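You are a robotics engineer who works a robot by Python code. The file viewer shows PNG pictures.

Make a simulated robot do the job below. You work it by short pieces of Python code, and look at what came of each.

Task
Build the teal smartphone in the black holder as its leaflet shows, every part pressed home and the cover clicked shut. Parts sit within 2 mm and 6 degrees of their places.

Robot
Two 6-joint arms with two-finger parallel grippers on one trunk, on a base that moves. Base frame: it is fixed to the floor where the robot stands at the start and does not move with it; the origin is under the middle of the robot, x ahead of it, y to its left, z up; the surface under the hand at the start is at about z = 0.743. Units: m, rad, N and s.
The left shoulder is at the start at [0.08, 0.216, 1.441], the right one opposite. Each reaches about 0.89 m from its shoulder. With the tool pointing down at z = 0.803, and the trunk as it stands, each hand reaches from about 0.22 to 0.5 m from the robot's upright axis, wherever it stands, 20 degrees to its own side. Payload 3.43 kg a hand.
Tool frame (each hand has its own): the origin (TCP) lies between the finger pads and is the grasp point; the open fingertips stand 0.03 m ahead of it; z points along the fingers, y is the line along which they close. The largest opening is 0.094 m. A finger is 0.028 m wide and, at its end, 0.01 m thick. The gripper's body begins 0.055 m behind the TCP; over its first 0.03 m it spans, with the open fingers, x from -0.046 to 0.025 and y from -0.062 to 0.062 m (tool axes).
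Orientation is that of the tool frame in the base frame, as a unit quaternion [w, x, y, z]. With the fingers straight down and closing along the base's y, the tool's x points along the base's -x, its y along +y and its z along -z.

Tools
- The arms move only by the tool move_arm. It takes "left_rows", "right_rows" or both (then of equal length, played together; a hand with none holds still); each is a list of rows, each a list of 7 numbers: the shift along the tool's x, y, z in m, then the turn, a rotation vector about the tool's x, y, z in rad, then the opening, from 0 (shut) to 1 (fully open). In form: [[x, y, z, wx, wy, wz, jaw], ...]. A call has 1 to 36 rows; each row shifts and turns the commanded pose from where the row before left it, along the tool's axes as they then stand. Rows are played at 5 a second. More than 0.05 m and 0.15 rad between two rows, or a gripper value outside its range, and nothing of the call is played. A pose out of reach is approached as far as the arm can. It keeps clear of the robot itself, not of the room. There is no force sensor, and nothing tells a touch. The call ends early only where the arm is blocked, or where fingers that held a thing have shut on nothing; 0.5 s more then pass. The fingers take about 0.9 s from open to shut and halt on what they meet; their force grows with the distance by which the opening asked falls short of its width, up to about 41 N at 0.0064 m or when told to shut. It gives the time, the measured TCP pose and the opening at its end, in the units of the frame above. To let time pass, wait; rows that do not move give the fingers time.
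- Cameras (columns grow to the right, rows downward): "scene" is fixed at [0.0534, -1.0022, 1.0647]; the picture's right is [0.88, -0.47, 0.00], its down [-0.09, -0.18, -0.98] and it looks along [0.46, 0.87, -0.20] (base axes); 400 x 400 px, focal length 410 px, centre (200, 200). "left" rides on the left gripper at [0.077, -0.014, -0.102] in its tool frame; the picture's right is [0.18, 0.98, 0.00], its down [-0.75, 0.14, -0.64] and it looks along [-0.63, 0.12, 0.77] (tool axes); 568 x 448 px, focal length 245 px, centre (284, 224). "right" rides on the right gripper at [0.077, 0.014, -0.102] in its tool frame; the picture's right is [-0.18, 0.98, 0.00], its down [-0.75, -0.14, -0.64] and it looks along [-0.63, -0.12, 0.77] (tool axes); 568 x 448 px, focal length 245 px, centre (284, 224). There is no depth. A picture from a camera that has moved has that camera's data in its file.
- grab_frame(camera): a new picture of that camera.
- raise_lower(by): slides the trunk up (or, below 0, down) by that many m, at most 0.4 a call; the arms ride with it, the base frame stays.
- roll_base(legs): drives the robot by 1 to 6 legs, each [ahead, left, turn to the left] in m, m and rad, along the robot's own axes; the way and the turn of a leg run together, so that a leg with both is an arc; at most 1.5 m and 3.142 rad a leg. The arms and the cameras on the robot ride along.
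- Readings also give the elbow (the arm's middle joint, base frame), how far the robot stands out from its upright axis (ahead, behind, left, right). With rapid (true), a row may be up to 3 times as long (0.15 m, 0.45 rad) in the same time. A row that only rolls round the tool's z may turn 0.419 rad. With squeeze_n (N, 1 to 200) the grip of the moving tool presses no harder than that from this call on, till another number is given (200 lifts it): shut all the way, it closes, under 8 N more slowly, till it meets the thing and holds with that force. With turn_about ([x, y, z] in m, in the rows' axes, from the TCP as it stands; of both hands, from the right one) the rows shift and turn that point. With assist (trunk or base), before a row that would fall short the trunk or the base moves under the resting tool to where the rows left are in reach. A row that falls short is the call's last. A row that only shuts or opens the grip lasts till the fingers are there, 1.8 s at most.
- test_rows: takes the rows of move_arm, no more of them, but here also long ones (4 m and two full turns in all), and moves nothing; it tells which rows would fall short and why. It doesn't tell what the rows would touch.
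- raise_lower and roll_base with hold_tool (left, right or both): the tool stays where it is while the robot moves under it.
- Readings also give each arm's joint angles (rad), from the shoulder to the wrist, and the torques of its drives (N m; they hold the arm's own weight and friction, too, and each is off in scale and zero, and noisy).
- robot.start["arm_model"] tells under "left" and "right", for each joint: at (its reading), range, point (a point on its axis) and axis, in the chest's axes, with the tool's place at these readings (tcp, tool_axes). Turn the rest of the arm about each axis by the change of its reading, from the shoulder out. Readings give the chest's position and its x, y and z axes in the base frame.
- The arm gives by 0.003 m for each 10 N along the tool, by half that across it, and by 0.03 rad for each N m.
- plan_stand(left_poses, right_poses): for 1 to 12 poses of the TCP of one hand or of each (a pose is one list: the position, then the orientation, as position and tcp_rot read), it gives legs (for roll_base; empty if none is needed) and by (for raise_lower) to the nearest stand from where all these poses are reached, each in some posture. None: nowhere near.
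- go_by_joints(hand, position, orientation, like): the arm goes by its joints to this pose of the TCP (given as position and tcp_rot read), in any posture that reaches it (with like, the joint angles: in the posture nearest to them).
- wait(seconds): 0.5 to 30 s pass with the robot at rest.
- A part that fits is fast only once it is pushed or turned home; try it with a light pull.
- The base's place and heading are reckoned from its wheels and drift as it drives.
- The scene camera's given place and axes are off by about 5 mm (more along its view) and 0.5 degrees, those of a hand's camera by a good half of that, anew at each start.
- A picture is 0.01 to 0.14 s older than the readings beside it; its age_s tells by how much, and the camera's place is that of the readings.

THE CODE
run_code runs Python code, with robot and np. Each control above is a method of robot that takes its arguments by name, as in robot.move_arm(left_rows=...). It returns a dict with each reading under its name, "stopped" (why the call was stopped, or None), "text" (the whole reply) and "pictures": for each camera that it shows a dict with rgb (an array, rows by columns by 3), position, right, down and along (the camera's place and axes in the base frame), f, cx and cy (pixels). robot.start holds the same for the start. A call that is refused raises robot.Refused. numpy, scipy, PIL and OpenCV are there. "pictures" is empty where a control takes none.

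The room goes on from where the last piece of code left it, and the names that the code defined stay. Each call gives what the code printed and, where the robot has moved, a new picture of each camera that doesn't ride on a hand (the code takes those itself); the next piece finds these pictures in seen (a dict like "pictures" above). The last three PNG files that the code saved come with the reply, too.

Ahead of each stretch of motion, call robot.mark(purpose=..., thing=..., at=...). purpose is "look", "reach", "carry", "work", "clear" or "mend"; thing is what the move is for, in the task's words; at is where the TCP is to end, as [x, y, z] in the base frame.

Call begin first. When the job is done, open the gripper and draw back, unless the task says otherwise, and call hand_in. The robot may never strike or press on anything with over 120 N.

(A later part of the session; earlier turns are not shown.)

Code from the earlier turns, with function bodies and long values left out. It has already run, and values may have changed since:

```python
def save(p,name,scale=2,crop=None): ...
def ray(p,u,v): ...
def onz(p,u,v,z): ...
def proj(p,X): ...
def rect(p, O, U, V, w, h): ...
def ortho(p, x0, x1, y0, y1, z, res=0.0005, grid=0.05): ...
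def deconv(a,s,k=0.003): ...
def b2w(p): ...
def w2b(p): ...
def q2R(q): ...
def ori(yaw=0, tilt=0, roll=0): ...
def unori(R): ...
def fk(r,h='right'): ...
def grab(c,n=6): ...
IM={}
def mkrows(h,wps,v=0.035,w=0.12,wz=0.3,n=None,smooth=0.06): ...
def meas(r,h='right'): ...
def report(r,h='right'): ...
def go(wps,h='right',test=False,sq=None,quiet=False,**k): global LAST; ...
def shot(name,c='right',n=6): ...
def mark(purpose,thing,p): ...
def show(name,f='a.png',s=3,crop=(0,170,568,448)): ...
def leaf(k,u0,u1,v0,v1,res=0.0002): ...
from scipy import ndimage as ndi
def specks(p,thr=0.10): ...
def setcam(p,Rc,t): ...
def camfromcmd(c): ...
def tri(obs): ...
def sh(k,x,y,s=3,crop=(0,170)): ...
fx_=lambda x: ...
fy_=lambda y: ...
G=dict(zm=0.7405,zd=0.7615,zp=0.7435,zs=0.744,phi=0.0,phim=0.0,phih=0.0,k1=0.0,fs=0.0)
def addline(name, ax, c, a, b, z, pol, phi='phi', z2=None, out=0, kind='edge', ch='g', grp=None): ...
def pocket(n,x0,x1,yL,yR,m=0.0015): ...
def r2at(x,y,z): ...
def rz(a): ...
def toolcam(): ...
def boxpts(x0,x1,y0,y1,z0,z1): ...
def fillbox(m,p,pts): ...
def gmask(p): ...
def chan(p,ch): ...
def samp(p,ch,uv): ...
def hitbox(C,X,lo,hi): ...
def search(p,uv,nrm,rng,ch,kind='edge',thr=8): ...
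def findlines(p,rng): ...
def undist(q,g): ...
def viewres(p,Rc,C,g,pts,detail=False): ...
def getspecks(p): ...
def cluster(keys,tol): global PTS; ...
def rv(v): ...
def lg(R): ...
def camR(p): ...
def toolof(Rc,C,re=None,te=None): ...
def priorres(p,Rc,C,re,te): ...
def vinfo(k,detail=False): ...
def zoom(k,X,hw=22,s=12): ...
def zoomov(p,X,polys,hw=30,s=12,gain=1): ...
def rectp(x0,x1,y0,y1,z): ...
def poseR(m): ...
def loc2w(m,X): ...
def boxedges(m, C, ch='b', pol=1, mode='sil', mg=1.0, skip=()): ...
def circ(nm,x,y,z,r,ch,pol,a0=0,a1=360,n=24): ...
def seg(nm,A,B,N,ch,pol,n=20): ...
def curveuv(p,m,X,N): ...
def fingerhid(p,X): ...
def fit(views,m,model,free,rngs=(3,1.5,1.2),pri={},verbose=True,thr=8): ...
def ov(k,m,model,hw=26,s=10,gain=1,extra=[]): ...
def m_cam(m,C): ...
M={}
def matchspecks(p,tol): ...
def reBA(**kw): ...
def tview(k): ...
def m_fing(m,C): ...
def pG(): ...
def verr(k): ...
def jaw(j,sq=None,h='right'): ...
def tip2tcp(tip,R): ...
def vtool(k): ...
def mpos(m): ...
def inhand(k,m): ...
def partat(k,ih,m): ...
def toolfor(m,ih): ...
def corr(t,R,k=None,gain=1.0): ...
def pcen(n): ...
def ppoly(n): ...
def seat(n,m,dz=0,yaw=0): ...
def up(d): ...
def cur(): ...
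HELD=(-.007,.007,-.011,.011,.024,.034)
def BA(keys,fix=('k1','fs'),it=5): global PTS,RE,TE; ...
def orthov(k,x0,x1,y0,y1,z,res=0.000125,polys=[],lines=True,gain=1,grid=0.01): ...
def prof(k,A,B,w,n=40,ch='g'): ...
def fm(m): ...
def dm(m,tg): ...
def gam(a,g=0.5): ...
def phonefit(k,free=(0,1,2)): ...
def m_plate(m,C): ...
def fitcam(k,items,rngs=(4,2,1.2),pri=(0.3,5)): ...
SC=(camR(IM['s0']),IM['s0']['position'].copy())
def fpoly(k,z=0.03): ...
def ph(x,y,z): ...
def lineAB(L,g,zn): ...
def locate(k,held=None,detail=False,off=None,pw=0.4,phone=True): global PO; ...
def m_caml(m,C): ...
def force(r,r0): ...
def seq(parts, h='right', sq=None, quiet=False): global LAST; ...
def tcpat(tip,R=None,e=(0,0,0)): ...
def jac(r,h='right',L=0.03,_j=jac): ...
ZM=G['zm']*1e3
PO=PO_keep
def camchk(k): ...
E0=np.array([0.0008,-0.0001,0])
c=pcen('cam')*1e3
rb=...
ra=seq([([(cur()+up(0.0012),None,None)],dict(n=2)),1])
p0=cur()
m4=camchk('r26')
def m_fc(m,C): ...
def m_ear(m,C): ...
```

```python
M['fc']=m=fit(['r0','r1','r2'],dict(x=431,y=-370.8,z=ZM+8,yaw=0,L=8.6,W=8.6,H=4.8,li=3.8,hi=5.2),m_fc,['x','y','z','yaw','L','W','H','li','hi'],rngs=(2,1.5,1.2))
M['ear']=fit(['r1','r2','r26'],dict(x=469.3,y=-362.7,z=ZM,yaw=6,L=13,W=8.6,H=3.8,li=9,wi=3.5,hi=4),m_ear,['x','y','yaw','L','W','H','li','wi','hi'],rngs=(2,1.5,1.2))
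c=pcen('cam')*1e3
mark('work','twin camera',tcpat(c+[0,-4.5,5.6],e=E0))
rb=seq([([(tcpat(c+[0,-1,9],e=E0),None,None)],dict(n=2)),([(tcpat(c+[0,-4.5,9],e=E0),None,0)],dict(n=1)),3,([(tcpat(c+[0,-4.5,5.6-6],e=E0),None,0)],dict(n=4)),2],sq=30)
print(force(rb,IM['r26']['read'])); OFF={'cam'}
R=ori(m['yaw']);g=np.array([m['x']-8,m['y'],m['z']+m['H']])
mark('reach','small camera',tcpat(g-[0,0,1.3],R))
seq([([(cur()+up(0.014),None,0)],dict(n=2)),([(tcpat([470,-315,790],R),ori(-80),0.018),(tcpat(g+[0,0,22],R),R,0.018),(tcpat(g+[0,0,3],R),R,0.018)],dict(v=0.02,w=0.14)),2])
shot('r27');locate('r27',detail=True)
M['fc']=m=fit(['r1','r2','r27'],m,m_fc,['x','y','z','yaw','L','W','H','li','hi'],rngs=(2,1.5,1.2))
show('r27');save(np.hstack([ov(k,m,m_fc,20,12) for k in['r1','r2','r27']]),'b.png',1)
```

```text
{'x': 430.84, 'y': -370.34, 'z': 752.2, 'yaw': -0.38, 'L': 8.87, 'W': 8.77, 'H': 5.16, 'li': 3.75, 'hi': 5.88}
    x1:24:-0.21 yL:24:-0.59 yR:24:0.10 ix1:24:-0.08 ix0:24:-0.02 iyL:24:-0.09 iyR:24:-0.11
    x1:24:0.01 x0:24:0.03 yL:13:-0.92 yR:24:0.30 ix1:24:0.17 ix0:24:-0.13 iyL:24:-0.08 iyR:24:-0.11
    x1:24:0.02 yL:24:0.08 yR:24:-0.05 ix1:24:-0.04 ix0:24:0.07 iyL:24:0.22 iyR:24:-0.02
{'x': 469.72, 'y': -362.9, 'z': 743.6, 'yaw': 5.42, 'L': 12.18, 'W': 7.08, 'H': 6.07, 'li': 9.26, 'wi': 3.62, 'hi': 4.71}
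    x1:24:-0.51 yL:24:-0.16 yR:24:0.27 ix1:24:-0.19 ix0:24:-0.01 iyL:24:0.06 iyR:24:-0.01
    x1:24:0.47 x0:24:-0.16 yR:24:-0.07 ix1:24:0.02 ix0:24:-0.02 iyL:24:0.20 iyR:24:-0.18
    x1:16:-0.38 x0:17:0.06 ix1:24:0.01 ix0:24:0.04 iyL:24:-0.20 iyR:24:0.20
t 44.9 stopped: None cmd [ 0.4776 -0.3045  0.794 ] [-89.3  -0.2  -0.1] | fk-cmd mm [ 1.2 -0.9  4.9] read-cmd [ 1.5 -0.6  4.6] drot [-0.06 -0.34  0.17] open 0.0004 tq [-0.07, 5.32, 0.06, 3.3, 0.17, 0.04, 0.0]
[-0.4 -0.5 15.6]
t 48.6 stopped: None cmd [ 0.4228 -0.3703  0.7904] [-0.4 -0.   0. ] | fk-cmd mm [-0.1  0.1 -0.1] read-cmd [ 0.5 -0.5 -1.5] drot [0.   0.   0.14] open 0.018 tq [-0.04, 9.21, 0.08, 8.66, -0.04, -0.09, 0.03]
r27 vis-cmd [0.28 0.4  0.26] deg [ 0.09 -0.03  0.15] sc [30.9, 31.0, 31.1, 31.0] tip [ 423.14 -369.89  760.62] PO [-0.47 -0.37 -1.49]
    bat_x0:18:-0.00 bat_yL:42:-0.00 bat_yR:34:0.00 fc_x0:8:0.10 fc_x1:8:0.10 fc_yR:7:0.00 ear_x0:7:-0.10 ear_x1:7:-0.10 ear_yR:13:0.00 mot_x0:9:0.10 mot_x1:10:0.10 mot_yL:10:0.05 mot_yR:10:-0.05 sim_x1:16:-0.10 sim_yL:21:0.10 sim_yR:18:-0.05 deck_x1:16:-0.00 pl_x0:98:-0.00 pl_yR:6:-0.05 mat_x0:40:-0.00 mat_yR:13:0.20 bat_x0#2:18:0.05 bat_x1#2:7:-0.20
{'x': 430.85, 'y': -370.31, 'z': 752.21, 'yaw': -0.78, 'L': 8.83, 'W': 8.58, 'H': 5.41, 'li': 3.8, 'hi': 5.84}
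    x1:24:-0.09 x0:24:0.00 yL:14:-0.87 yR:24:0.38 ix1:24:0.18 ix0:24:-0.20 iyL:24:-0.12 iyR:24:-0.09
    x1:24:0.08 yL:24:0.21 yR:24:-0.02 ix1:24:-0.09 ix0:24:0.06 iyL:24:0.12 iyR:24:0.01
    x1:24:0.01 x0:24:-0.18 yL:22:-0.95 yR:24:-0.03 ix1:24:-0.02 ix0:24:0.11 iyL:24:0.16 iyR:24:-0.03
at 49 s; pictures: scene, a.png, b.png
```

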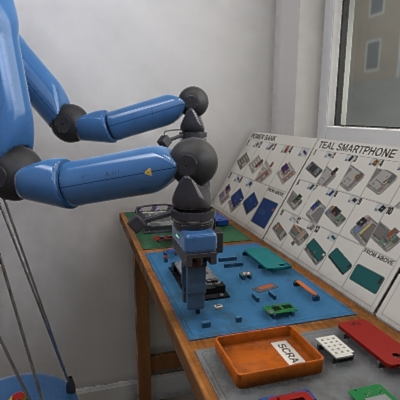

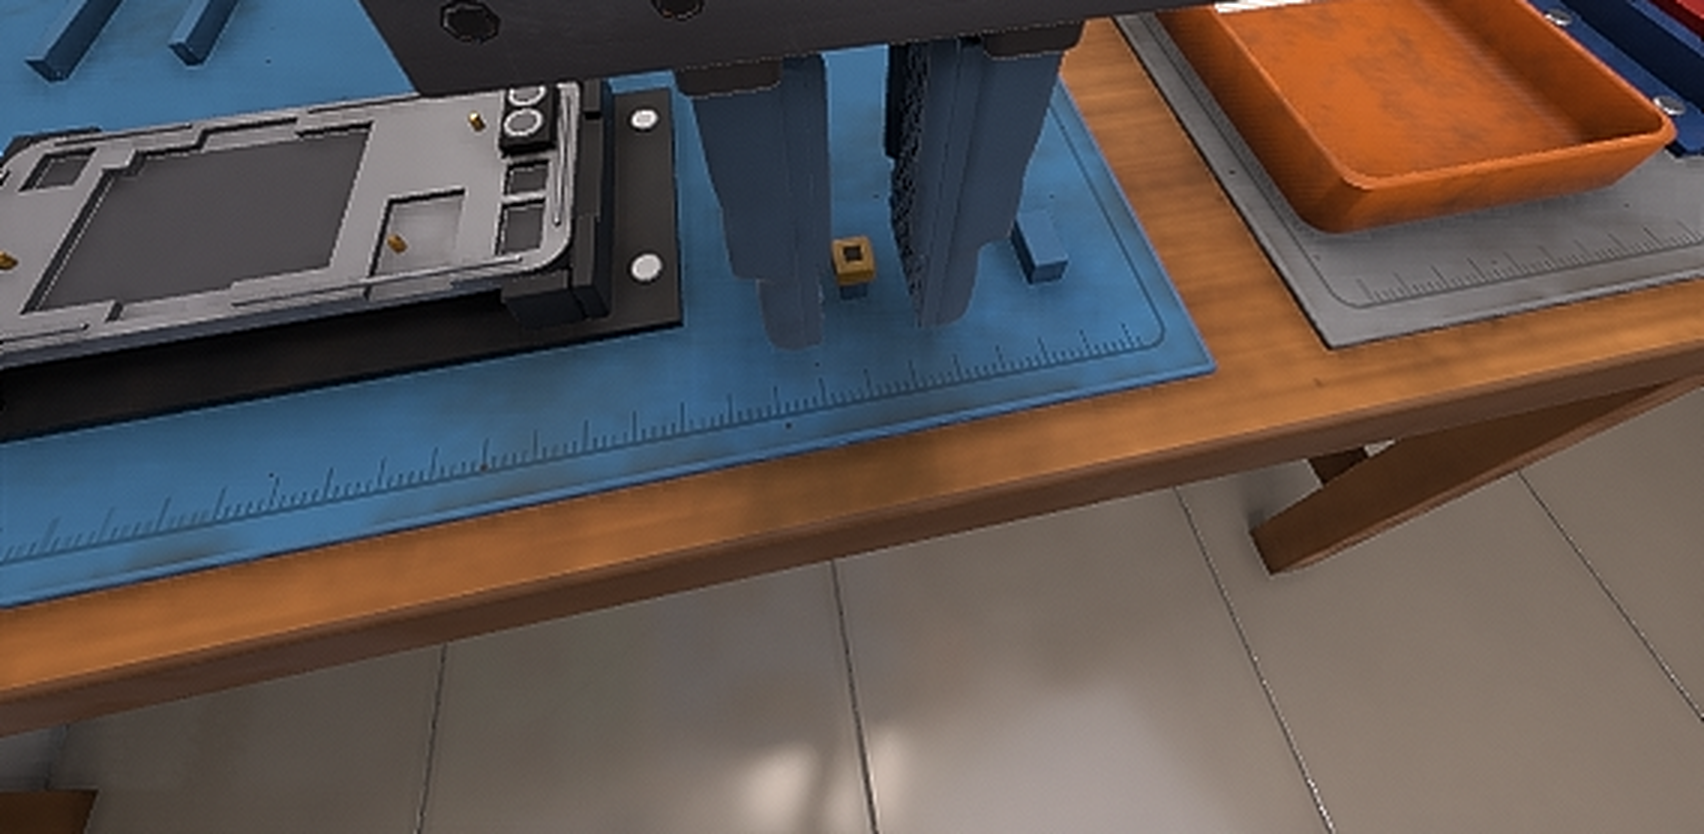

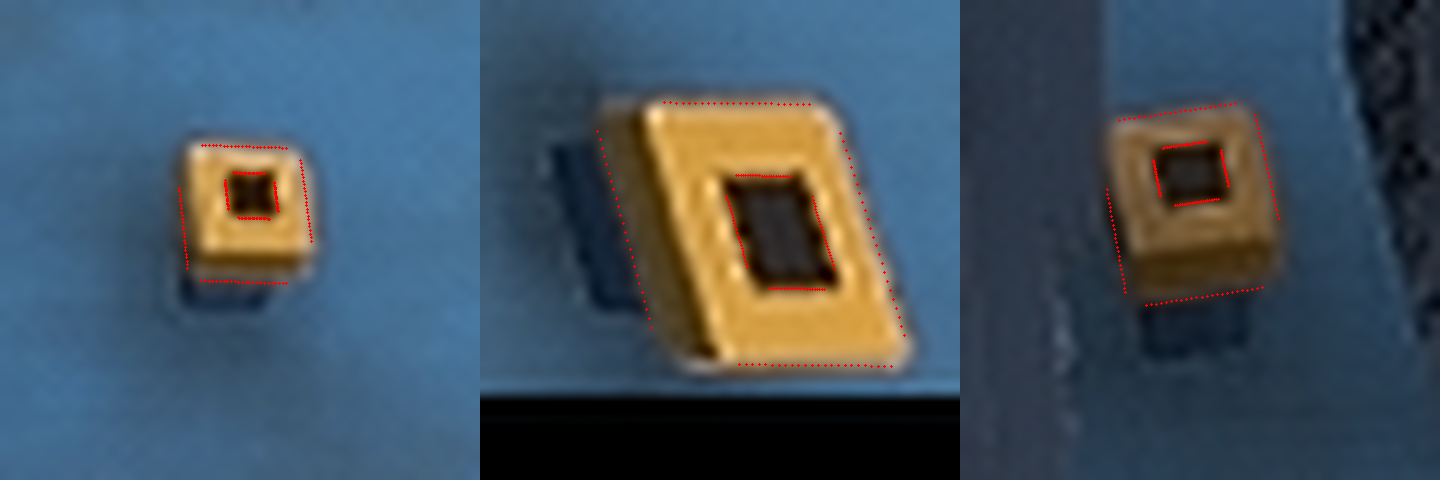

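```python
def chan(p,ch):
    key='ch_'+ch
    if key not in p:
        a=p['rgb'].astype(float)
        v={'Y':lambda:a@[.299,.587,.114],'g':lambda:a.mean(2),'b':lambda:(a[...,1]+a[...,2])/2,'r':lambda:a[...,0],'B':lambda:a[...,2],'G':lambda:a[...,1],'rb':lambda:a[...,0]-a[...,2],'gb':lambda:a[...,1]-a[...,2],'gr':lambda:a[...,1]-a[...,0]}[ch]()
        p[key]=ndi.spline_filter(v,3).astype(np.float32)
    return p[key]
def m_fc(m,C): return boxedges(m,C,ch='Y',pol=-1,mode='top')+[('i'+e[0],)+e[1:] for e in boxedges(dict(m,L=m['li'],W=m.get('wi',m['li']),H=m['H']+0.15),C,ch='Y',pol=1,mode='top',mg=0.7)]
m_ear=m_fc
M['fc']=m=fit(['r1','r2','r27'],m,m_fc,['x','y','yaw','L','W','H','li'],rngs=(1.5,1.2))
M['ear']=fit(['r1','r2','r26'],dict(M['ear'],L=13,W=8.5,H=4.5),m_ear,['x','y','yaw','L','W','H','li','wi'],rngs=(1.5,1.2))
e,dR=verr('r27');R=ori(m['yaw']);g=np.array([m['x']-8.3,m['y'],m['z']+m['H']-1.5])
seq([([(tcpat(g,R,e),R,0.014)],dict(n=2)),1])
jaw(0,sq=15);shot('r28');HELD=(-.014,.007,-.006,.006,.024,.036);locate('r28',held=HELD)
m2=fit(['r28'],m,m_fc,['x','y'],rngs=(1.5,1.2),thr=5);IH=inhand('r28',m2)
save(gam(ov('r28',m2,m_fc,hw=30,s=12),0.7),'a.png',1)
```

```text
{'x': 430.84, 'y': -370.31, 'z': 752.21, 'yaw': -0.16, 'L': 8.84, 'W': 8.53, 'H': 5.57, 'li': 3.8, 'hi': 5.84}
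    x1:24:-0.26 x0:24:0.10 yL:24:0.20 yR:24:0.31 ix1:24:0.30 ix0:24:-0.29 iyL:24:-0.20 iyR:24:-0.04
    x1:24:0.07 yL:24:0.20 yR:24:-0.19 ix1:24:-0.09 ix0:24:0.02 iyL:24:0.01 iyR:24:0.11
    x1:22:-0.12 x0:24:0.00 yL:24:-0.15 yR:23:0.01 ix1:24:0.10 ix0:24:0.02 iyL:24:0.10 iyR:24:0.02
{'x': 469.7, 'y': -362.81, 'z': 743.6, 'yaw': 5.14, 'L': 13.16, 'W': 8.73, 'H': 4.56, 'li': 9.28, 'wi': 3.65, 'hi': 4.71}
    x1:24:-0.10 x0:24:0.09 yL:24:-0.01 yR:24:-0.00 ix1:24:-0.20 ix0:24:-0.00 iyL:24:0.00 iyR:24:0.09
    x1:24:0.00 x0:24:-0.00 yL:24:0.10 yR:24:-0.12 ix1:24:0.10 ix0:24:-0.05 iyL:24:0.00 iyR:24:-0.01
    x1:24:0.00 x0:20:0.00 yL:24:0.09 ix1:24:0.00 ix0:24:-0.00 iyL:24:-0.30 iyR:24:0.29
t 49.3 stopped: None cmd [ 0.4222 -0.3708  0.786 ] [-0.2 -0.   0. ] | fk-cmd mm [0.1 0.7 0.3] read-cmd [1.3 0.6 0.2] drot [ 0.    0.   -0.07] open 0.014 tq [0.16, 8.74, 0.07, 8.26, 0.01, 0.06, 0.01]
t 50.8 stopped: None cmd [ 0.4222 -0.3708  0.786 ] [-0.2 -0.   0. ] | fk-cmd mm [0.7 0.4 0.4] read-cmd [1.8 0.4 0.2] drot [ 0.    0.   -0.07] open 0.0081 tq [0.02, 9.29, 0.11, 8.3, 0.0, -0.01, 0.0]
r28 vis-cmd [0.72 0.92 0.28] deg [ 0.1  -0.   -0.07] sc [30.6, 30.4, 30.5, 30.7] tip [ 422.97 -369.78  756.31] PO [-0.53 -0.32 -2.03]
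{'x': 430.67, 'y': -369.42, 'z': 752.21, 'yaw': -0.16, 'L': 8.84, 'W': 8.53, 'H': 5.57, 'li': 3.8, 'hi': 5.84}
    x0:6:0.06 iyR:24:-0.01
inhand mm [-7.7   0.39 34.1 ] ypr [ 0.07  0.   -0.1 ]
at 51 s; pictures: scene, a.png
```

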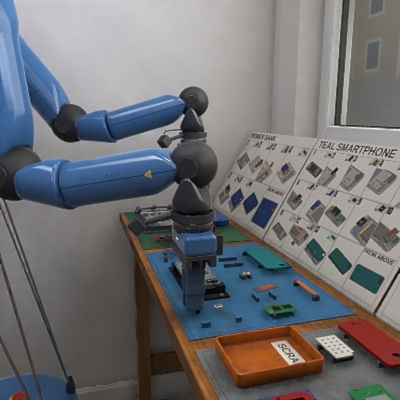

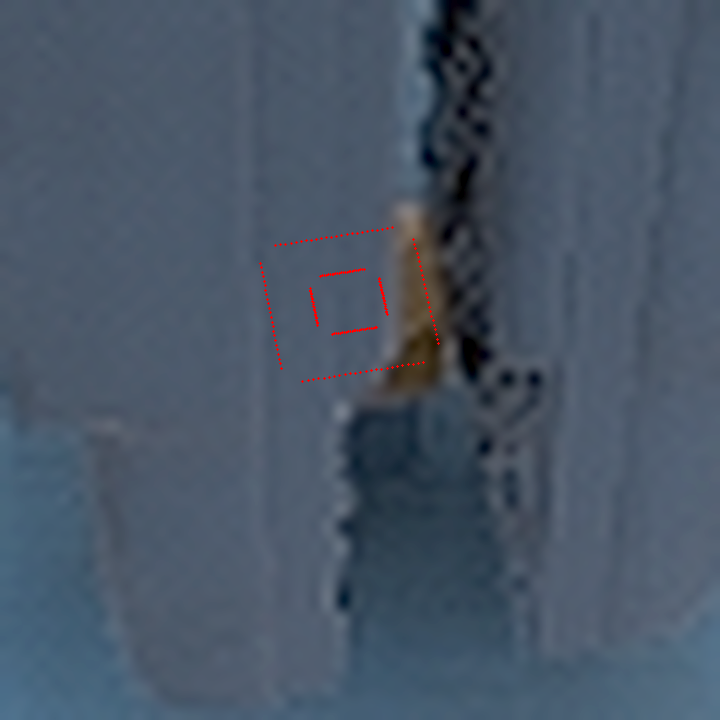

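```python
def boxpoly(m):
    return [(loc2w(m,rectp(-m['L']/2,m['L']/2,-m['W']/2,m['W']/2,z)),c) for z,c in((m['H'],(255,0,0)),(0,(0,255,0)))]
m2=dict(m,y=-369.78)
def sliver(k,m,y=-3.3,a=-12,b=8,ch='Y'): 
    n=int((b-a)*2+1); print(k,ch,' '.join('%g:%d'%z for z in zip(np.linspace(a,b,n),prof(k,loc2w(m,[a,y,m['H']]),loc2w(m,[b,y,m['H']]),poseR(m)@[0,0.0004,0],n,ch))))
sliver('r27',m);sliver('r28',m2);sliver('r27',m,ch='rb');sliver('r28',m2,ch='rb')
save(np.hstack([gam(zoomov(IM[k],mpos(m),boxpoly(mm),18,20),0.7) for k,mm in[('r27',m),('r28',m2)]]),'a.png',1)
```

```text
r27 Y -12:52 -11.5:53 -11:52 -10.5:53 -10:54 -9.5:53 -9:52 -8.5:52 -8:52 -7.5:54 -7:58 -6.5:61 -6:59 -5.5:53 -5:59 -4.5:80 -4:91 -3.5:94 -3:98 -2.5:97 -2:95 -1.5:94 -1:96 -0.5:95 0:92 0.5:91 1:93 1.5:98 2:102 2.5:98 3:99 3.5:104 4:95 4.5:81 5:72 5.5:70 6:72 6.5:74 7:75 7.5:77 8:77
r28 Y -12:29 -11.5:33 -11:34 -10.5:36 -10:37 -9.5:36 -9:34 -8.5:34 -8:37 -7.5:41 -7:42 -6.5:38 -6:32 -5.5:25 -5:24 -4.5:25 -4:23 -3.5:21 -3:23 -2.5:36 -2:50 -1.5:48 -1:45 -0.5:47 0:47 0.5:46 1:48 1.5:51 2:49 2.5:53 3:65 3.5:70 4:68 4.5:69 5:74 5.5:70 6:59 6.5:56 7:59 7.5:60 8:59
r27 rb -12:-37 -11.5:-38 -11:-40 -10.5:-40 -10:-39 -9.5:-39 -9:-38 -8.5:-35 -8:-28 -7.5:-15 -7:2 -6.5:17 -6:28 -5.5:37 -5:45 -4.5:51 -4:57 -3.5:60 -3:62 -2.5:63 -2:63 -1.5:61 -1:61 -0.5:61 0:60 0.5:59 1:60 1.5:60 2:61 2.5:59 3:50 3.5:33 4:7 4.5:-20 5:-41 5.5:-54 6:-59 6.5:-61 7:-63 7.5:-63 8:-63
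r28 rb -12:-24 -11.5:-26 -11:-26 -10.5:-27 -10:-28 -9.5:-27 -9:-26 -8.5:-27 -8:-28 -7.5:-26 -7:-21 -6.5:-12 -6:0 -5.5:12 -5:19 -4.5:22 -4:24 -3.5:24 -3:25 -2.5:27 -2:31 -1.5:32 -1:32 -0.5:30 0:28 0.5:25 1:23 1.5:22 2:21 2.5:19 3:18 3.5:17 4:14 4.5:8 5:-1 5.5:-9 6:-18 6.5:-25 7:-28 7.5:-28 8:-27
at 51 s; pictures: a.png
```

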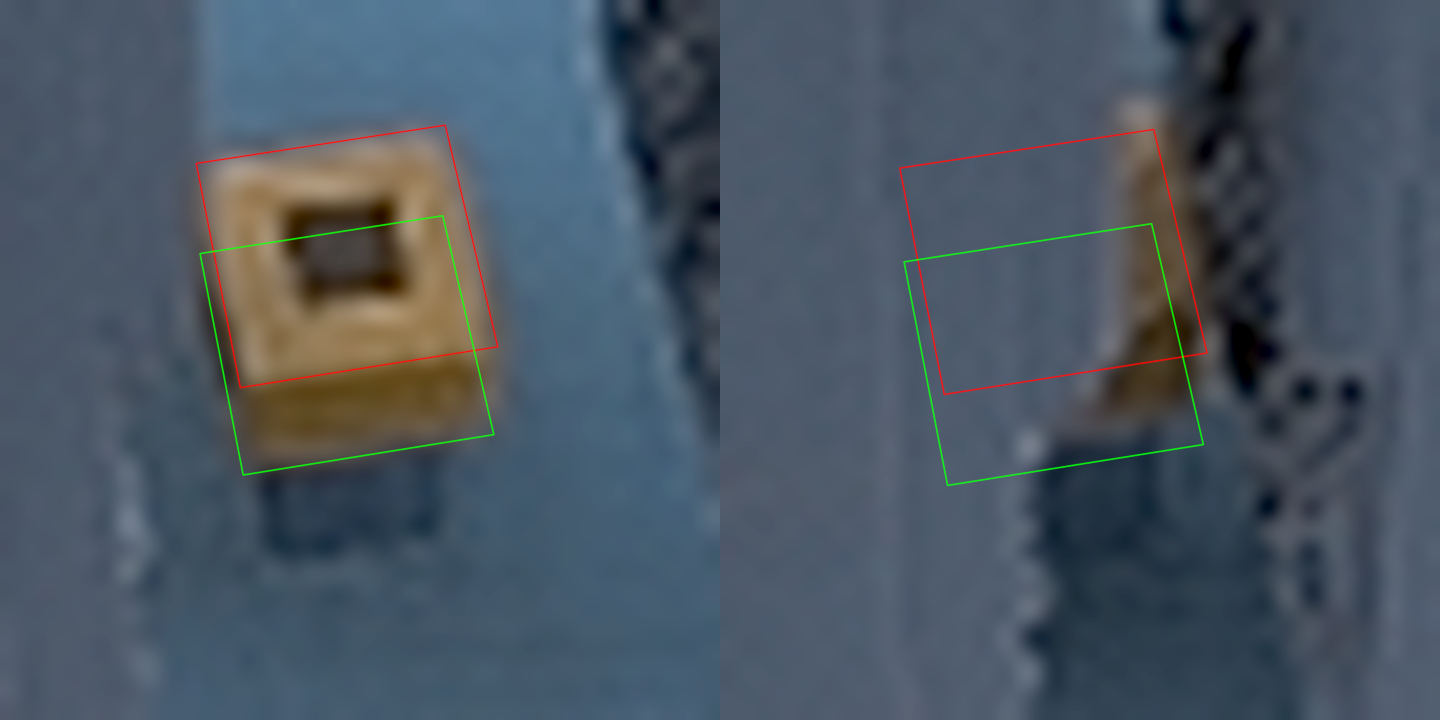

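```python
def sshot(k,n=10): shot(k,'scene',n); setcam(IM[k],*SC)
sshot('s28')
save(np.hstack([gam(zoomov(IM[k],mpos(m),boxpoly(mm),12,30),0.7) for k,mm in[('s0',m),('s28',m2)]]),'a.png',1)
u,v=proj(IM['s0'],mpos(m)).astype(int)
for k in['s0','s28']:
    a=IM[k]['rgb'][v-5:v+5,u-5:u+6].astype(int);print((a@[.299,.587,.114]).astype(int))
```

```text
[[ 42  53  52  58  62  67  78  89  91  93  95]
 [102 100  95  95  99  88  89  97 100  90  92]
 [ 98  96  97 117 139 114 108 126 144 102  90]
 [ 94  93  95 111 152 130  94 110 158 129  94]
 [ 94  94  92  93 125 147 141 127 127 111  92]
 [ 94  92  92  87  80  76  75  69  71  83  93]
 [ 92  90  90  89  73  53  52  58  69  85  93]
 [ 90  88  89  86  71  51  49  51  63  91  90]
 [ 87  85  83  85  65  42  38  35  48  88  90]
 [ 84  81  80  80  62  41  36  34  43  84  84]]
[[44 44 44 44 44 44 45 45 45 44 44]
 [46 46 46 46 46 45 46 46 45 45 45]
 [46 47 46 47 46 46 46 46 45 45 45]
 [47 47 46 46 46 46 45 45 45 45 45]
 [46 46 46 46 46 45 45 45 45 45 44]
 [46 46 45 45 45 46 45 44 43 43 42]
 [44 44 43 43 43 43 42 41 40 39 39]
 [40 40 40 40 40 40 41 39 37 38 38]
 [37 37 37 39 33 26 20 13 25 49 51]
 [45 43 41 41 30 14  7  6 22 51 55]]
at 51 s; pictures: a.png
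```

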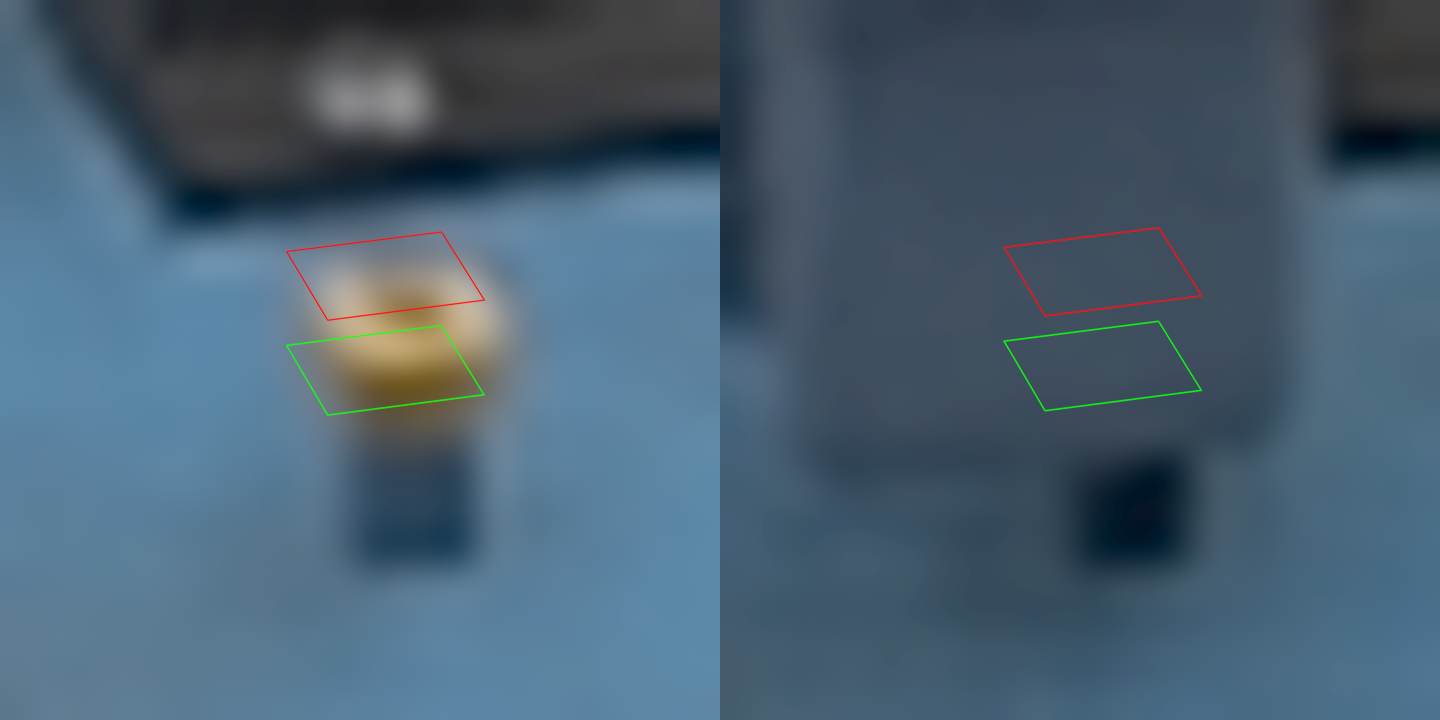

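```python
SC=(SC[0],SC[1]+np.array([-1.15,0.15,2.07])*1e-3)
for k in['s0','s3','s12','s28']: setcam(IM[k],*SC)
IHB=inhand('r28',m2)
t,R=toolfor(seat('fc',m2,1.5),IHB)
mark('carry','small camera',t-up(0.0035))
seq([([(cur()+up(0.008),None,None),(cur()+[0.004,0.01,0.026],None,None)],dict(n=4))])
shot('r29',n=10);locate('r29',held=HELD);m3=partat('r29',IHB,m2);sliver('r29',m3)
save(gam(zoomov(IM['r29'],mpos(m3),boxpoly(m3),18,20),0.7),'a.png',1)
```

```text
inhand mm [-7.87  0.03 34.1 ] ypr [ 0.07  0.   -0.1 ]
t 51.9 stopped: None cmd [ 0.4262 -0.3608  0.812 ] [-0.2 -0.   0. ] | fk-cmd mm [ 1.3 -0.2 -0.1] read-cmd [ 1.1 -0.7 -1.2] drot [ 0.    0.   -0.07] open 0.0081 tq [-0.14, 9.56, 0.07, 7.98, 0.09, -0.13, 0.04]
r29 vis-cmd [ 0.83  0.25 -0.31] deg [ 0.09 -0.08 -0.07] sc [33.7, 33.8, 33.9, 33.7] tip [ 427.12 -360.46  781.71] PO [-0.51 -0.37 -1.49]
r29 Y -12:79 -11.5:79 -11:80 -10.5:80 -10:80 -9.5:84 -9:84 -8.5:82 -8:83 -7.5:87 -7:88 -6.5:71 -6:47 -5.5:27 -5:27 -4.5:34 -4:33 -3.5:26 -3:26 -2.5:38 -2:46 -1.5:44 -1:42 -0.5:44 0:44 0.5:43 1:45 1.5:45 2:45 2.5:50 3:61 3.5:71 4:71 4.5:67 5:72 5.5:72 6:63 6.5:58 7:57 7.5:56 8:53
at 52 s; pictures: scene, a.png
```

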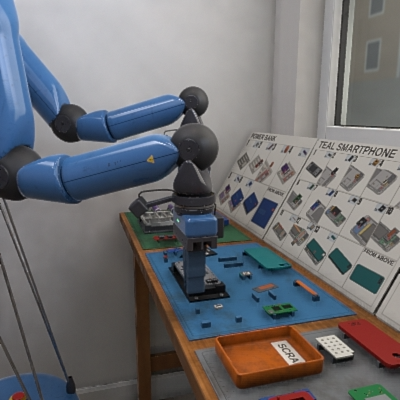

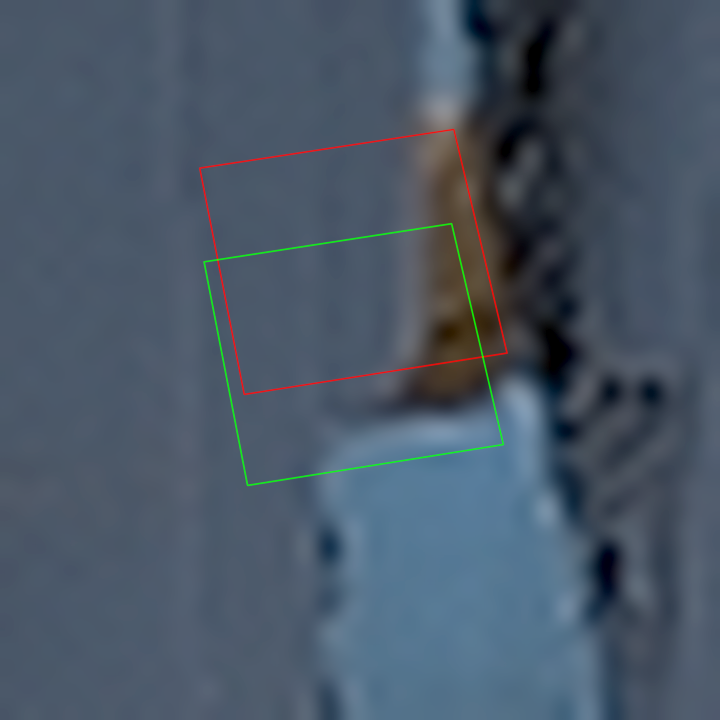

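```python
IH=(IHB[0]+[-0.0016,0,0],IHB[1])
TG=seat('fc',m2,0,yaw=np.degrees(PO[2]));t,R=toolfor(dict(TG,z=TG['z']+1.0),IH);t=t-[0.0007,0.0002,0]
seq([([(t+up(0.012),R,None)],dict(v=0.02)),([(t,R,None)],dict(n=3)),3])
shot('r30');locate('r30',held=HELD,off={'fc'},detail=True);TG=seat('fc',m2,0,yaw=np.degrees(PO[2]));m3=partat('r30',IH,m2);print(dm(m3,TG));sliver('r30',m3)
save(gam(zoomov(IM['r30'],mpos(m3),boxpoly(m3)+[(ppoly('fc'),(255,255,0))],30,14),0.7),'a.png',1)
```

```text
t 54.2 stopped: None cmd [ 0.4505 -0.3005  0.7995] [0.2 0.  0.1] | fk-cmd mm [ 0.6  0.1 -0.9] read-cmd [ 1.2  0.3 -1.4] drot [-0.12  0.11  0.03] open 0.0081 tq [0.07, 9.11, 0.06, 8.55, 0.0, -0.02, 0.01]
r30 vis-cmd [ 0.72  0.72 -0.97] deg [-0.16 -0.11  0.09] sc [28.0, 27.9, 28.1, 27.9, 28.5] tip [ 451.27 -299.77  768.56] PO [-0.54 -0.37 -1.3 ]
    bat_x0:18:0.05 bat_x1:18:-0.10 bat_yL:42:-0.00 bat_yR:49:-0.00 mot_x0:10:0.15 mot_x1:10:0.10 mot_yL:10:-0.05 mot_yR:10:-0.05 deck_x1:79:-0.20 deck_yL:50:-0.00 pl_x0:120:-0.00 pl_yL:86:-0.00 pl_yR:21:0.00 mat_x0:69:-0.00 mat_yR:47:0.00 mat_yL:10:0.10 bat_x0#2:18:0.05 bat_x1#2:11:-0.10 specks:3:0.09
OFF x=0.10 y=0.44 z=0.05 yaw=0.08 ry=-0.11 rx=-0.16
r30 Y -12:10 -11.5:12 -11:8 -10.5:8 -10:7 -9.5:5 -9:4 -8.5:5 -8:10 -7.5:10 -7:10 -6.5:11 -6:7 -5.5:19 -5:41 -4.5:47 -4:44 -3.5:45 -3:44 -2.5:44 -2:45 -1.5:44 -1:43 -0.5:46 0:47 0.5:46 1:47 1.5:56 2:67 2.5:68 3:68 3.5:76 4:69 4.5:57 5:59 5.5:63 6:62 6.5:60 7:58 7.5:57 8:55
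at 54 s; pictures: scene, a.png
```

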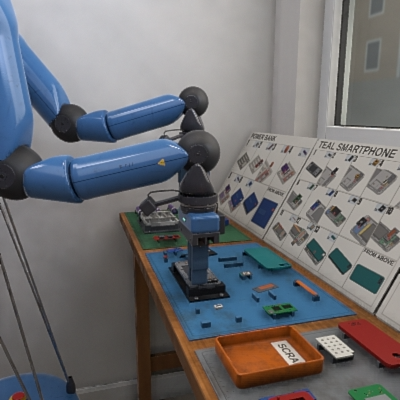

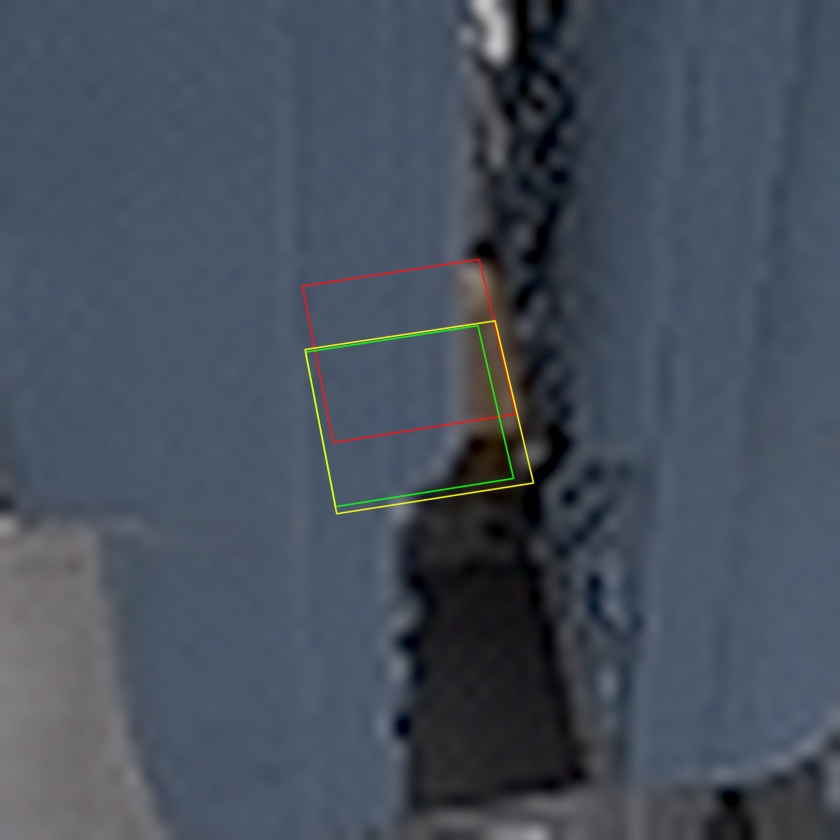

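```python
shot('r30b',n=24);setcam(IM['r30b'],camR(IM['r30']),IM['r30']['position'])
save(np.hstack([gam(np.clip(zoom(tview(k),[-0.008,-0.002,0.031],13,20)*2.0,0,255),0.7) for k in['r28','r29','r30b']]),'a.png',1)
u,v=proj(toolcam(),[-0.008,-0.002,0.031]).astype(int)
print(np.hstack([np.c_[(IM[k]['rgb'][v-11:v+10,u-5:u+4]@[.299,.587,.114]).astype(int)[::-1,::-1],np.zeros(21,int)-1] for k in['r28','r29','r30b']]))
```

```text
[[ 55  55  52  58  86  86  45  24  15  -1  52  53  50  56  93 105  42  17  20  -1  53  53  53  61  89  74  18  27  25  -1]
 [ 53  56  54  59  74  83  37  28   9  -1  53  53  53  55  72  82  31  23   4  -1  52  54  53  58  72  83  36  28   4  -1]
 [ 54  54  52  59  68  76  43  20   0  -1  52  53  51  58  75  63  42  19   0  -1  54  53  52  61  69  66  35  16   0  -1]
 [ 53  56  53  61  68  47  45  24  24  -1  53  53  53  59  64  44  43  22  22  -1  53  53  53  62  55  44  43  20  21  -1]
 [ 53  54  55  63  54  45  58  39  45  -1  54  53  54  62  51  42  60  20  53  -1  53  53  52  64  52  42  54  29  50  -1]
 [ 54  56  56  64  56  47  49  28  20  -1  53  53  52  62  51  43  50  17  26  -1  54  53  53  64  52  44  49  27  20  -1]
 [ 55  55  54  65  53  44  49  31  16  -1  54  51  55  65  52  41  49  32  10  -1  55  53  53  66  51  43  50  31  19  -1]
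 [ 54  55  56  65  56  46  51  42  13  -1  53  54  55  64  48  43  45  41  10  -1  53  54  52  65  50  45  47  44  16  -1]
 [ 56  55  54  67  52  45  46  48  13  -1  53  54  53  66  51  42  44  42   7  -1  53  54  53  67  52  44  46  46   4  -1]
 [ 55  55  56  67  52  46  53  37  26  -1  53  53  55  65  50  42  48  42  25  -1  55  53  55  65  52  44  45  58  20  -1]
 [ 54  56  55  69  58  55  25  33  24  -1  54  54  52  68  55  51  30  28  22  -1  55  54  53  66  54  45  44  55  21  -1]
 [ 56  53  56  74  49  20  23  14  48  -1  54  54  54  72  38  14  27  19  39  -1  53  52  54  68  55  47  41  48  16  -1]
 [ 55  57  57  77  35  27  27  24  64  -1  55  53  58  71  33  34  34  35  38  -1  55  54  57  73  17   6  10   8  20  -1]
 [ 57  54  64  39  25  31  27  24  50  -1  54  56  61  45  30  34  31  27  34  -1  54  54  63  39   7  10  12  12  54  -1]
 [ 58  56  65  26  26  30  23  28  61  -1  57  57  58  25  23  26  23  34  92  -1  57  59  62  12   7  14   8   9  22  -1]
 [ 56  51  44  33  37  36  35  35  43  -1  48  44  34  33  36  33  51  65  93  -1  57  45  28   8  14  15  15   8   6  -1]
 [ 52  45  43  42  42  26  41  43  41  -1  63  70  81  92 106 108  96  92  85  -1  37  10  11   8  11   7   2   3   0  -1]
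 [ 41  19  20  23  23  20  38  35  41  -1  88  91  88  85  84  83  86  84  85  -1  48  16  15  11  18  20  13   9   0  -1]
 [ 17  19  26  23  26  19  39  29  36  -1  84  79  81  82  81  81  83  84  82  -1  21  17  24  15  20   9   1   8   6  -1]
 [ 18  24  23  24  23  20  36  30  36  -1  81  80  84  82  83  83  85  83  85  -1  13  13  17  15  18  17   2   7   6  -1]
 [ 21  21  23  22  22  16  33  35  37  -1  82  80  81  82  81  82  84  82  80  -1   9  18  18  19  16  11  15  11   5  -1]]
at 54 s; pictures: a.png
```

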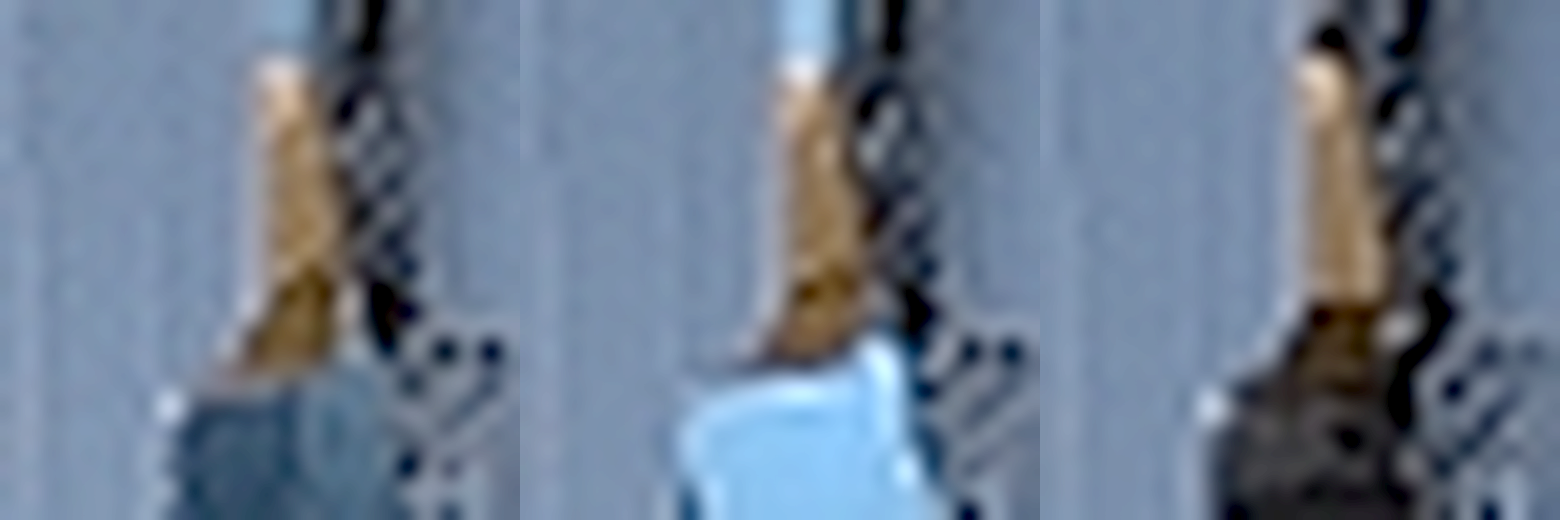

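```python
ra=seq([([(cur()+[0.0003,-0.0005,0.0002],None,None)],dict(n=1)),1,([(cur()+[0.0003,-0.0005,-0.001],None,None)],dict(n=2)),1]);print(force(ra,IM['r30']['read']))
shot('r31',n=12);locate('r31',held=HELD,off={'fc'});m3=partat('r31',IH,m2);print(dm(m3,TG));sliver('r31',m3)
save(np.hstack([gam(np.clip(zoom(tview(k),[-0.008,-0.002,0.031],13,20)*2.0,0,255),0.7) for k in['r29','r30b','r31']]),'a.png',1)
```

```text
t 55.4 stopped: None cmd [ 0.4508 -0.301   0.7985] [0.2 0.  0.1] | fk-cmd mm [ 0.3 -0.1 -0.2] read-cmd [ 0.7 -0.2 -0.6] drot [-0.12  0.11  0.03] open 0.0081 tq [-0.28, 9.22, 0.22, 8.04, -0.12, 0.08, 0.03]
[-0.4  0.4  1.4]
r31 vis-cmd [ 0.47  0.37 -0.31] deg [-0.12 -0.09  0.09] sc [28.1, 28.1, 28.2, 28.1, 28.1] tip [ 451.31 -300.6   768.22] PO [-0.51 -0.42 -1.54]
OFF x=0.14 y=-0.39 z=-0.29 yaw=0.08 ry=-0.09 rx=-0.13
r31 Y -12:18 -11.5:22 -11:20 -10.5:15 -10:8 -9.5:2 -9:1 -8.5:6 -8:13 -7.5:13 -7:12 -6.5:10 -6:5 -5.5:19 -5:43 -4.5:48 -4:44 -3.5:45 -3:44 -2.5:44 -2:46 -1.5:46 -1:45 -0.5:47 0:47 0.5:47 1:49 1.5:57 2:70 2.5:69 3:66 3.5:75 4:70 4.5:59 5:60 5.5:64 6:63 6.5:60 7:58 7.5:57 8:56
at 55 s; pictures: scene, a.png
```

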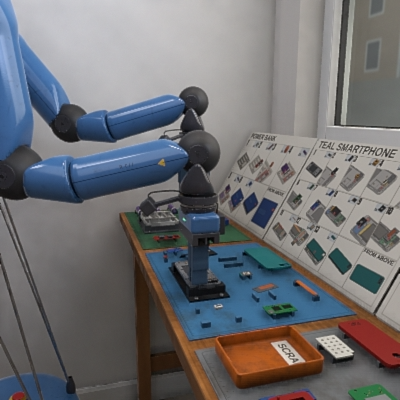

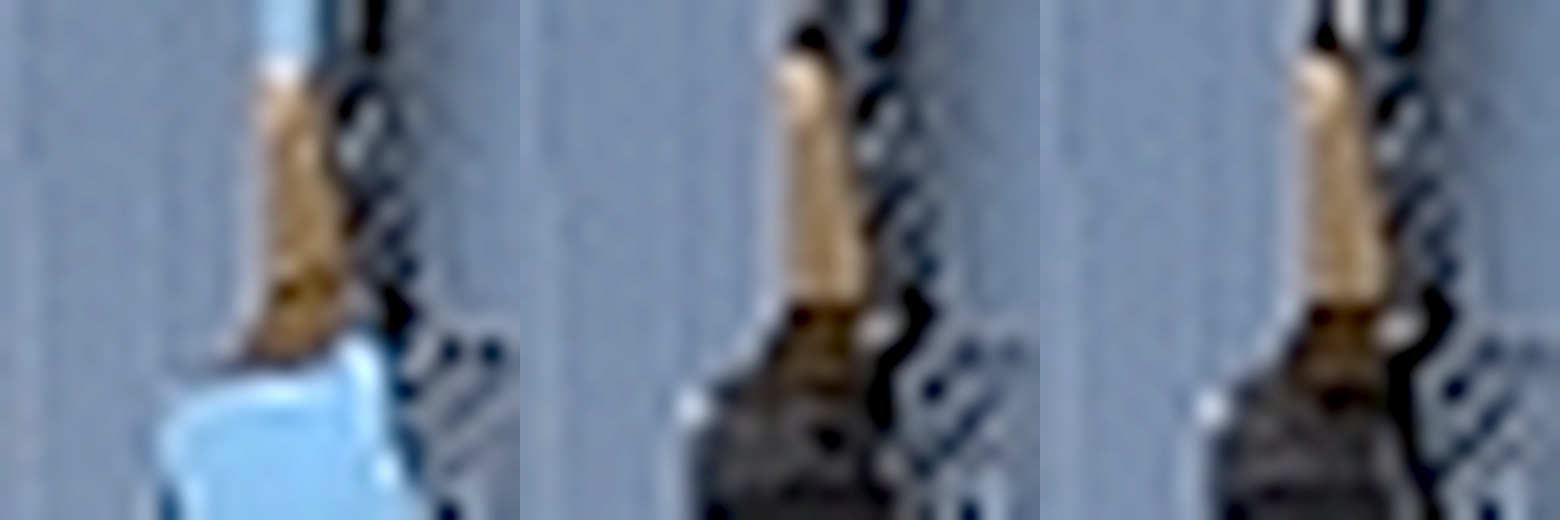

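```python
IH=(IHB[0]+[-0.0004,0,-0.0002],IHB[1])
ra=seq([([(cur()+[0.0005,0.0003,0.0012],None,None)],dict(n=1)),([(cur()+[0.001,0.0004,0.001],None,None)],dict(n=1)),1,([(cur()+[0.001,0.0004,-0.0013],None,None)],dict(n=3)),1]);print(force(ra,IM['r30']['read']))
shot('r32',n=12);locate('r32',held=HELD,off={'fc'});m3=partat('r32',IH,m2);print(dm(m3,TG));sliver('r32',m3)
save(np.hstack([gam(np.clip(zoom(tview(k),[-0.008,-0.002,0.031],13,20)*2.0,0,255),0.7) for k in['r31','r32']]),'a.png',1)
```

```text
t 56.8 stopped: None cmd [ 0.4518 -0.3006  0.7972] [0.2 0.  0.1] | fk-cmd mm [-0.1  0.7 -0.4] read-cmd [ 0.1  0.5 -1. ] drot [-0.12  0.11  0.03] open 0.0081 tq [0.1, 8.56, 0.08, 8.46, 0.01, 0.0, 0.01]
[ 0.  -0.   0.7]
r32 vis-cmd [ 0.49  0.83 -0.59] deg [-0.13 -0.09  0.09] sc [27.1, 27.1, 27.1, 27.3, 27.3] tip [ 452.33 -299.75  766.63] PO [-0.5  -0.44 -0.99]
OFF x=-0.05 y=0.46 z=-1.68 yaw=0.08 ry=-0.09 rx=-0.13
r32 Y -12:6 -11.5:5 -11:6 -10.5:8 -10:8 -9.5:11 -9:10 -8.5:6 -8:6 -7.5:7 -7:8 -6.5:10 -6:11 -5.5:8 -5:4 -4.5:15 -4:41 -3.5:49 -3:46 -2.5:45 -2:46 -1.5:45 -1:46 -0.5:46 0:45 0.5:47 1:47 1.5:46 2:50 2.5:61 3:71 3.5:70 4:69 4.5:78 5:73 5.5:59 6:59 6.5:64 7:65 7.5:63 8:60
at 57 s; pictures: scene, a.png
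```

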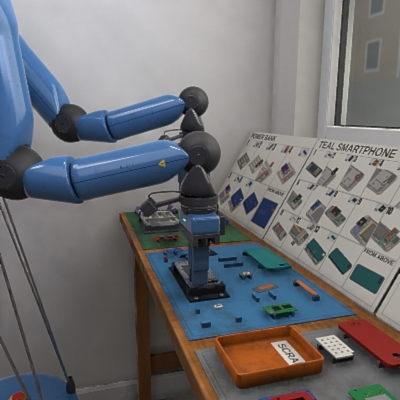

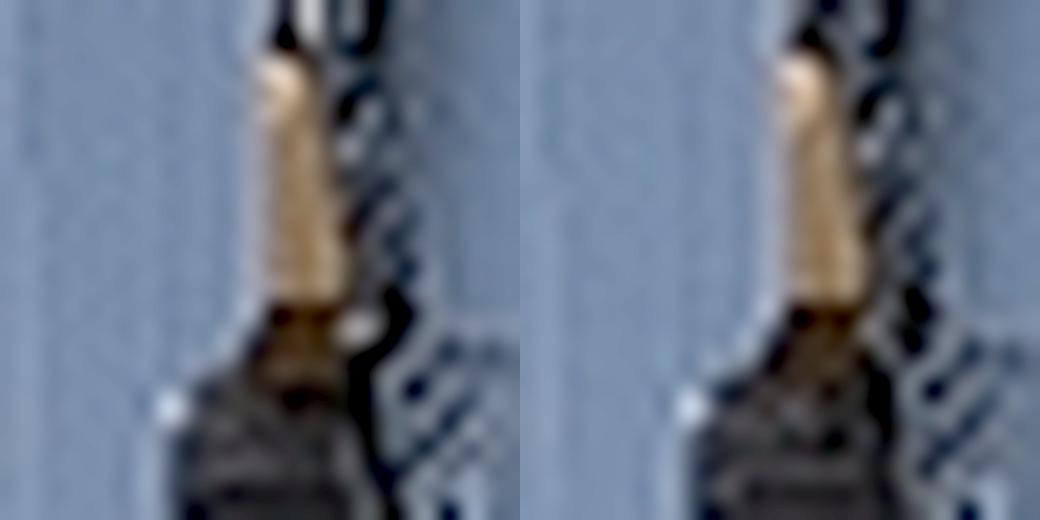

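```python
jaw(0.016);shot('r33');locate('r33',held=HELD,off={'fc'})
def pchk(k,n,m,model,dz=-2.0):
    TG=seat(n,m,0,yaw=np.degrees(PO[2]));m4=fit([k],dict(TG,z=TG['z']+dz),model,['x','y','yaw'],rngs=(2,1.2),thr=5,verbose=False);print(k,n,dm(m4,TG));return m4
m4=pchk('r33','fc',m2,m_fc)
save(gam(ov('r33',m4,m_fc,hw=26,s=12,extra=[(ppoly('fc'),(0,255,0))]),0.6),'a.png',1)
assert abs(m4['x']-TG['x'])<0.6 and abs(m4['y']-TG['y'])<0.7
E0=np.array([0.0006,0.0005,-0.0004]);c=pcen('fc')*1e3+[-8.5,0,0]
mark('work','small camera',tcpat(c+[0,0,3.4],e=E0))
rb=seq([([(tcpat(c+[0,0,7],e=E0),None,None)],dict(n=2)),([(None,None,0)],dict(n=1)),2,([(tcpat(c+[0,0,3.4-6],e=E0),None,0)],dict(n=4)),2],sq=20)
print(force(rb,IM['r33']['read']));shot('r34');LASTERR=np.array([0.0006,0.0005,0.0055]);locate('r34',held=HELD,off={'fc'},pw=0.2)
```

```text
t 57.6 stopped: None cmd [ 0.4518 -0.3006  0.7972] [0.2 0.  0.1] | fk-cmd mm [ 1.   0.4 -0.4] read-cmd [ 0.1  0.5 -1.4] drot [-0.12  0.11  0.03] open 0.0161 tq [0.13, 9.11, 0.11, 8.29, 0.0, -0.03, 0.02]
r33 vis-cmd [ 0.57  0.87 -0.95] deg [-0.14 -0.07  0.1 ] sc [28.8, 28.6, 28.9, 28.8, 29.0] tip [ 452.39 -299.72  766.28] PO [-0.5  -0.42 -0.37]
r33 fc OFF x=-0.44 y=0.44 z=-2.00 yaw=0.49 ry=0.00 rx=0.00
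t 60.8 stopped: None cmd [ 0.4516 -0.3008  0.7922] [0.2 0.  0.1] | fk-cmd mm [ 1.2 -0.2  4.6] read-cmd [ 0.9 -0.5  4. ] drot [-0.18 -0.35  0.14] open 0.0005 tq [-0.14, 3.89, 0.09, 3.48, 0.18, 0.27, 0.02]
[-1.4 -0.3 16.3]
r34 vis-cmd [0.55 0.45 5.25] deg [-0.29 -0.51  0.08] sc [8.1, 25.2, 27.9, 28.3, 28.0] tip [ 452.46 -300.4   767.48] PO [-0.57 -0.47 -1.01]
at 61 s; pictures: scene, a.png
```

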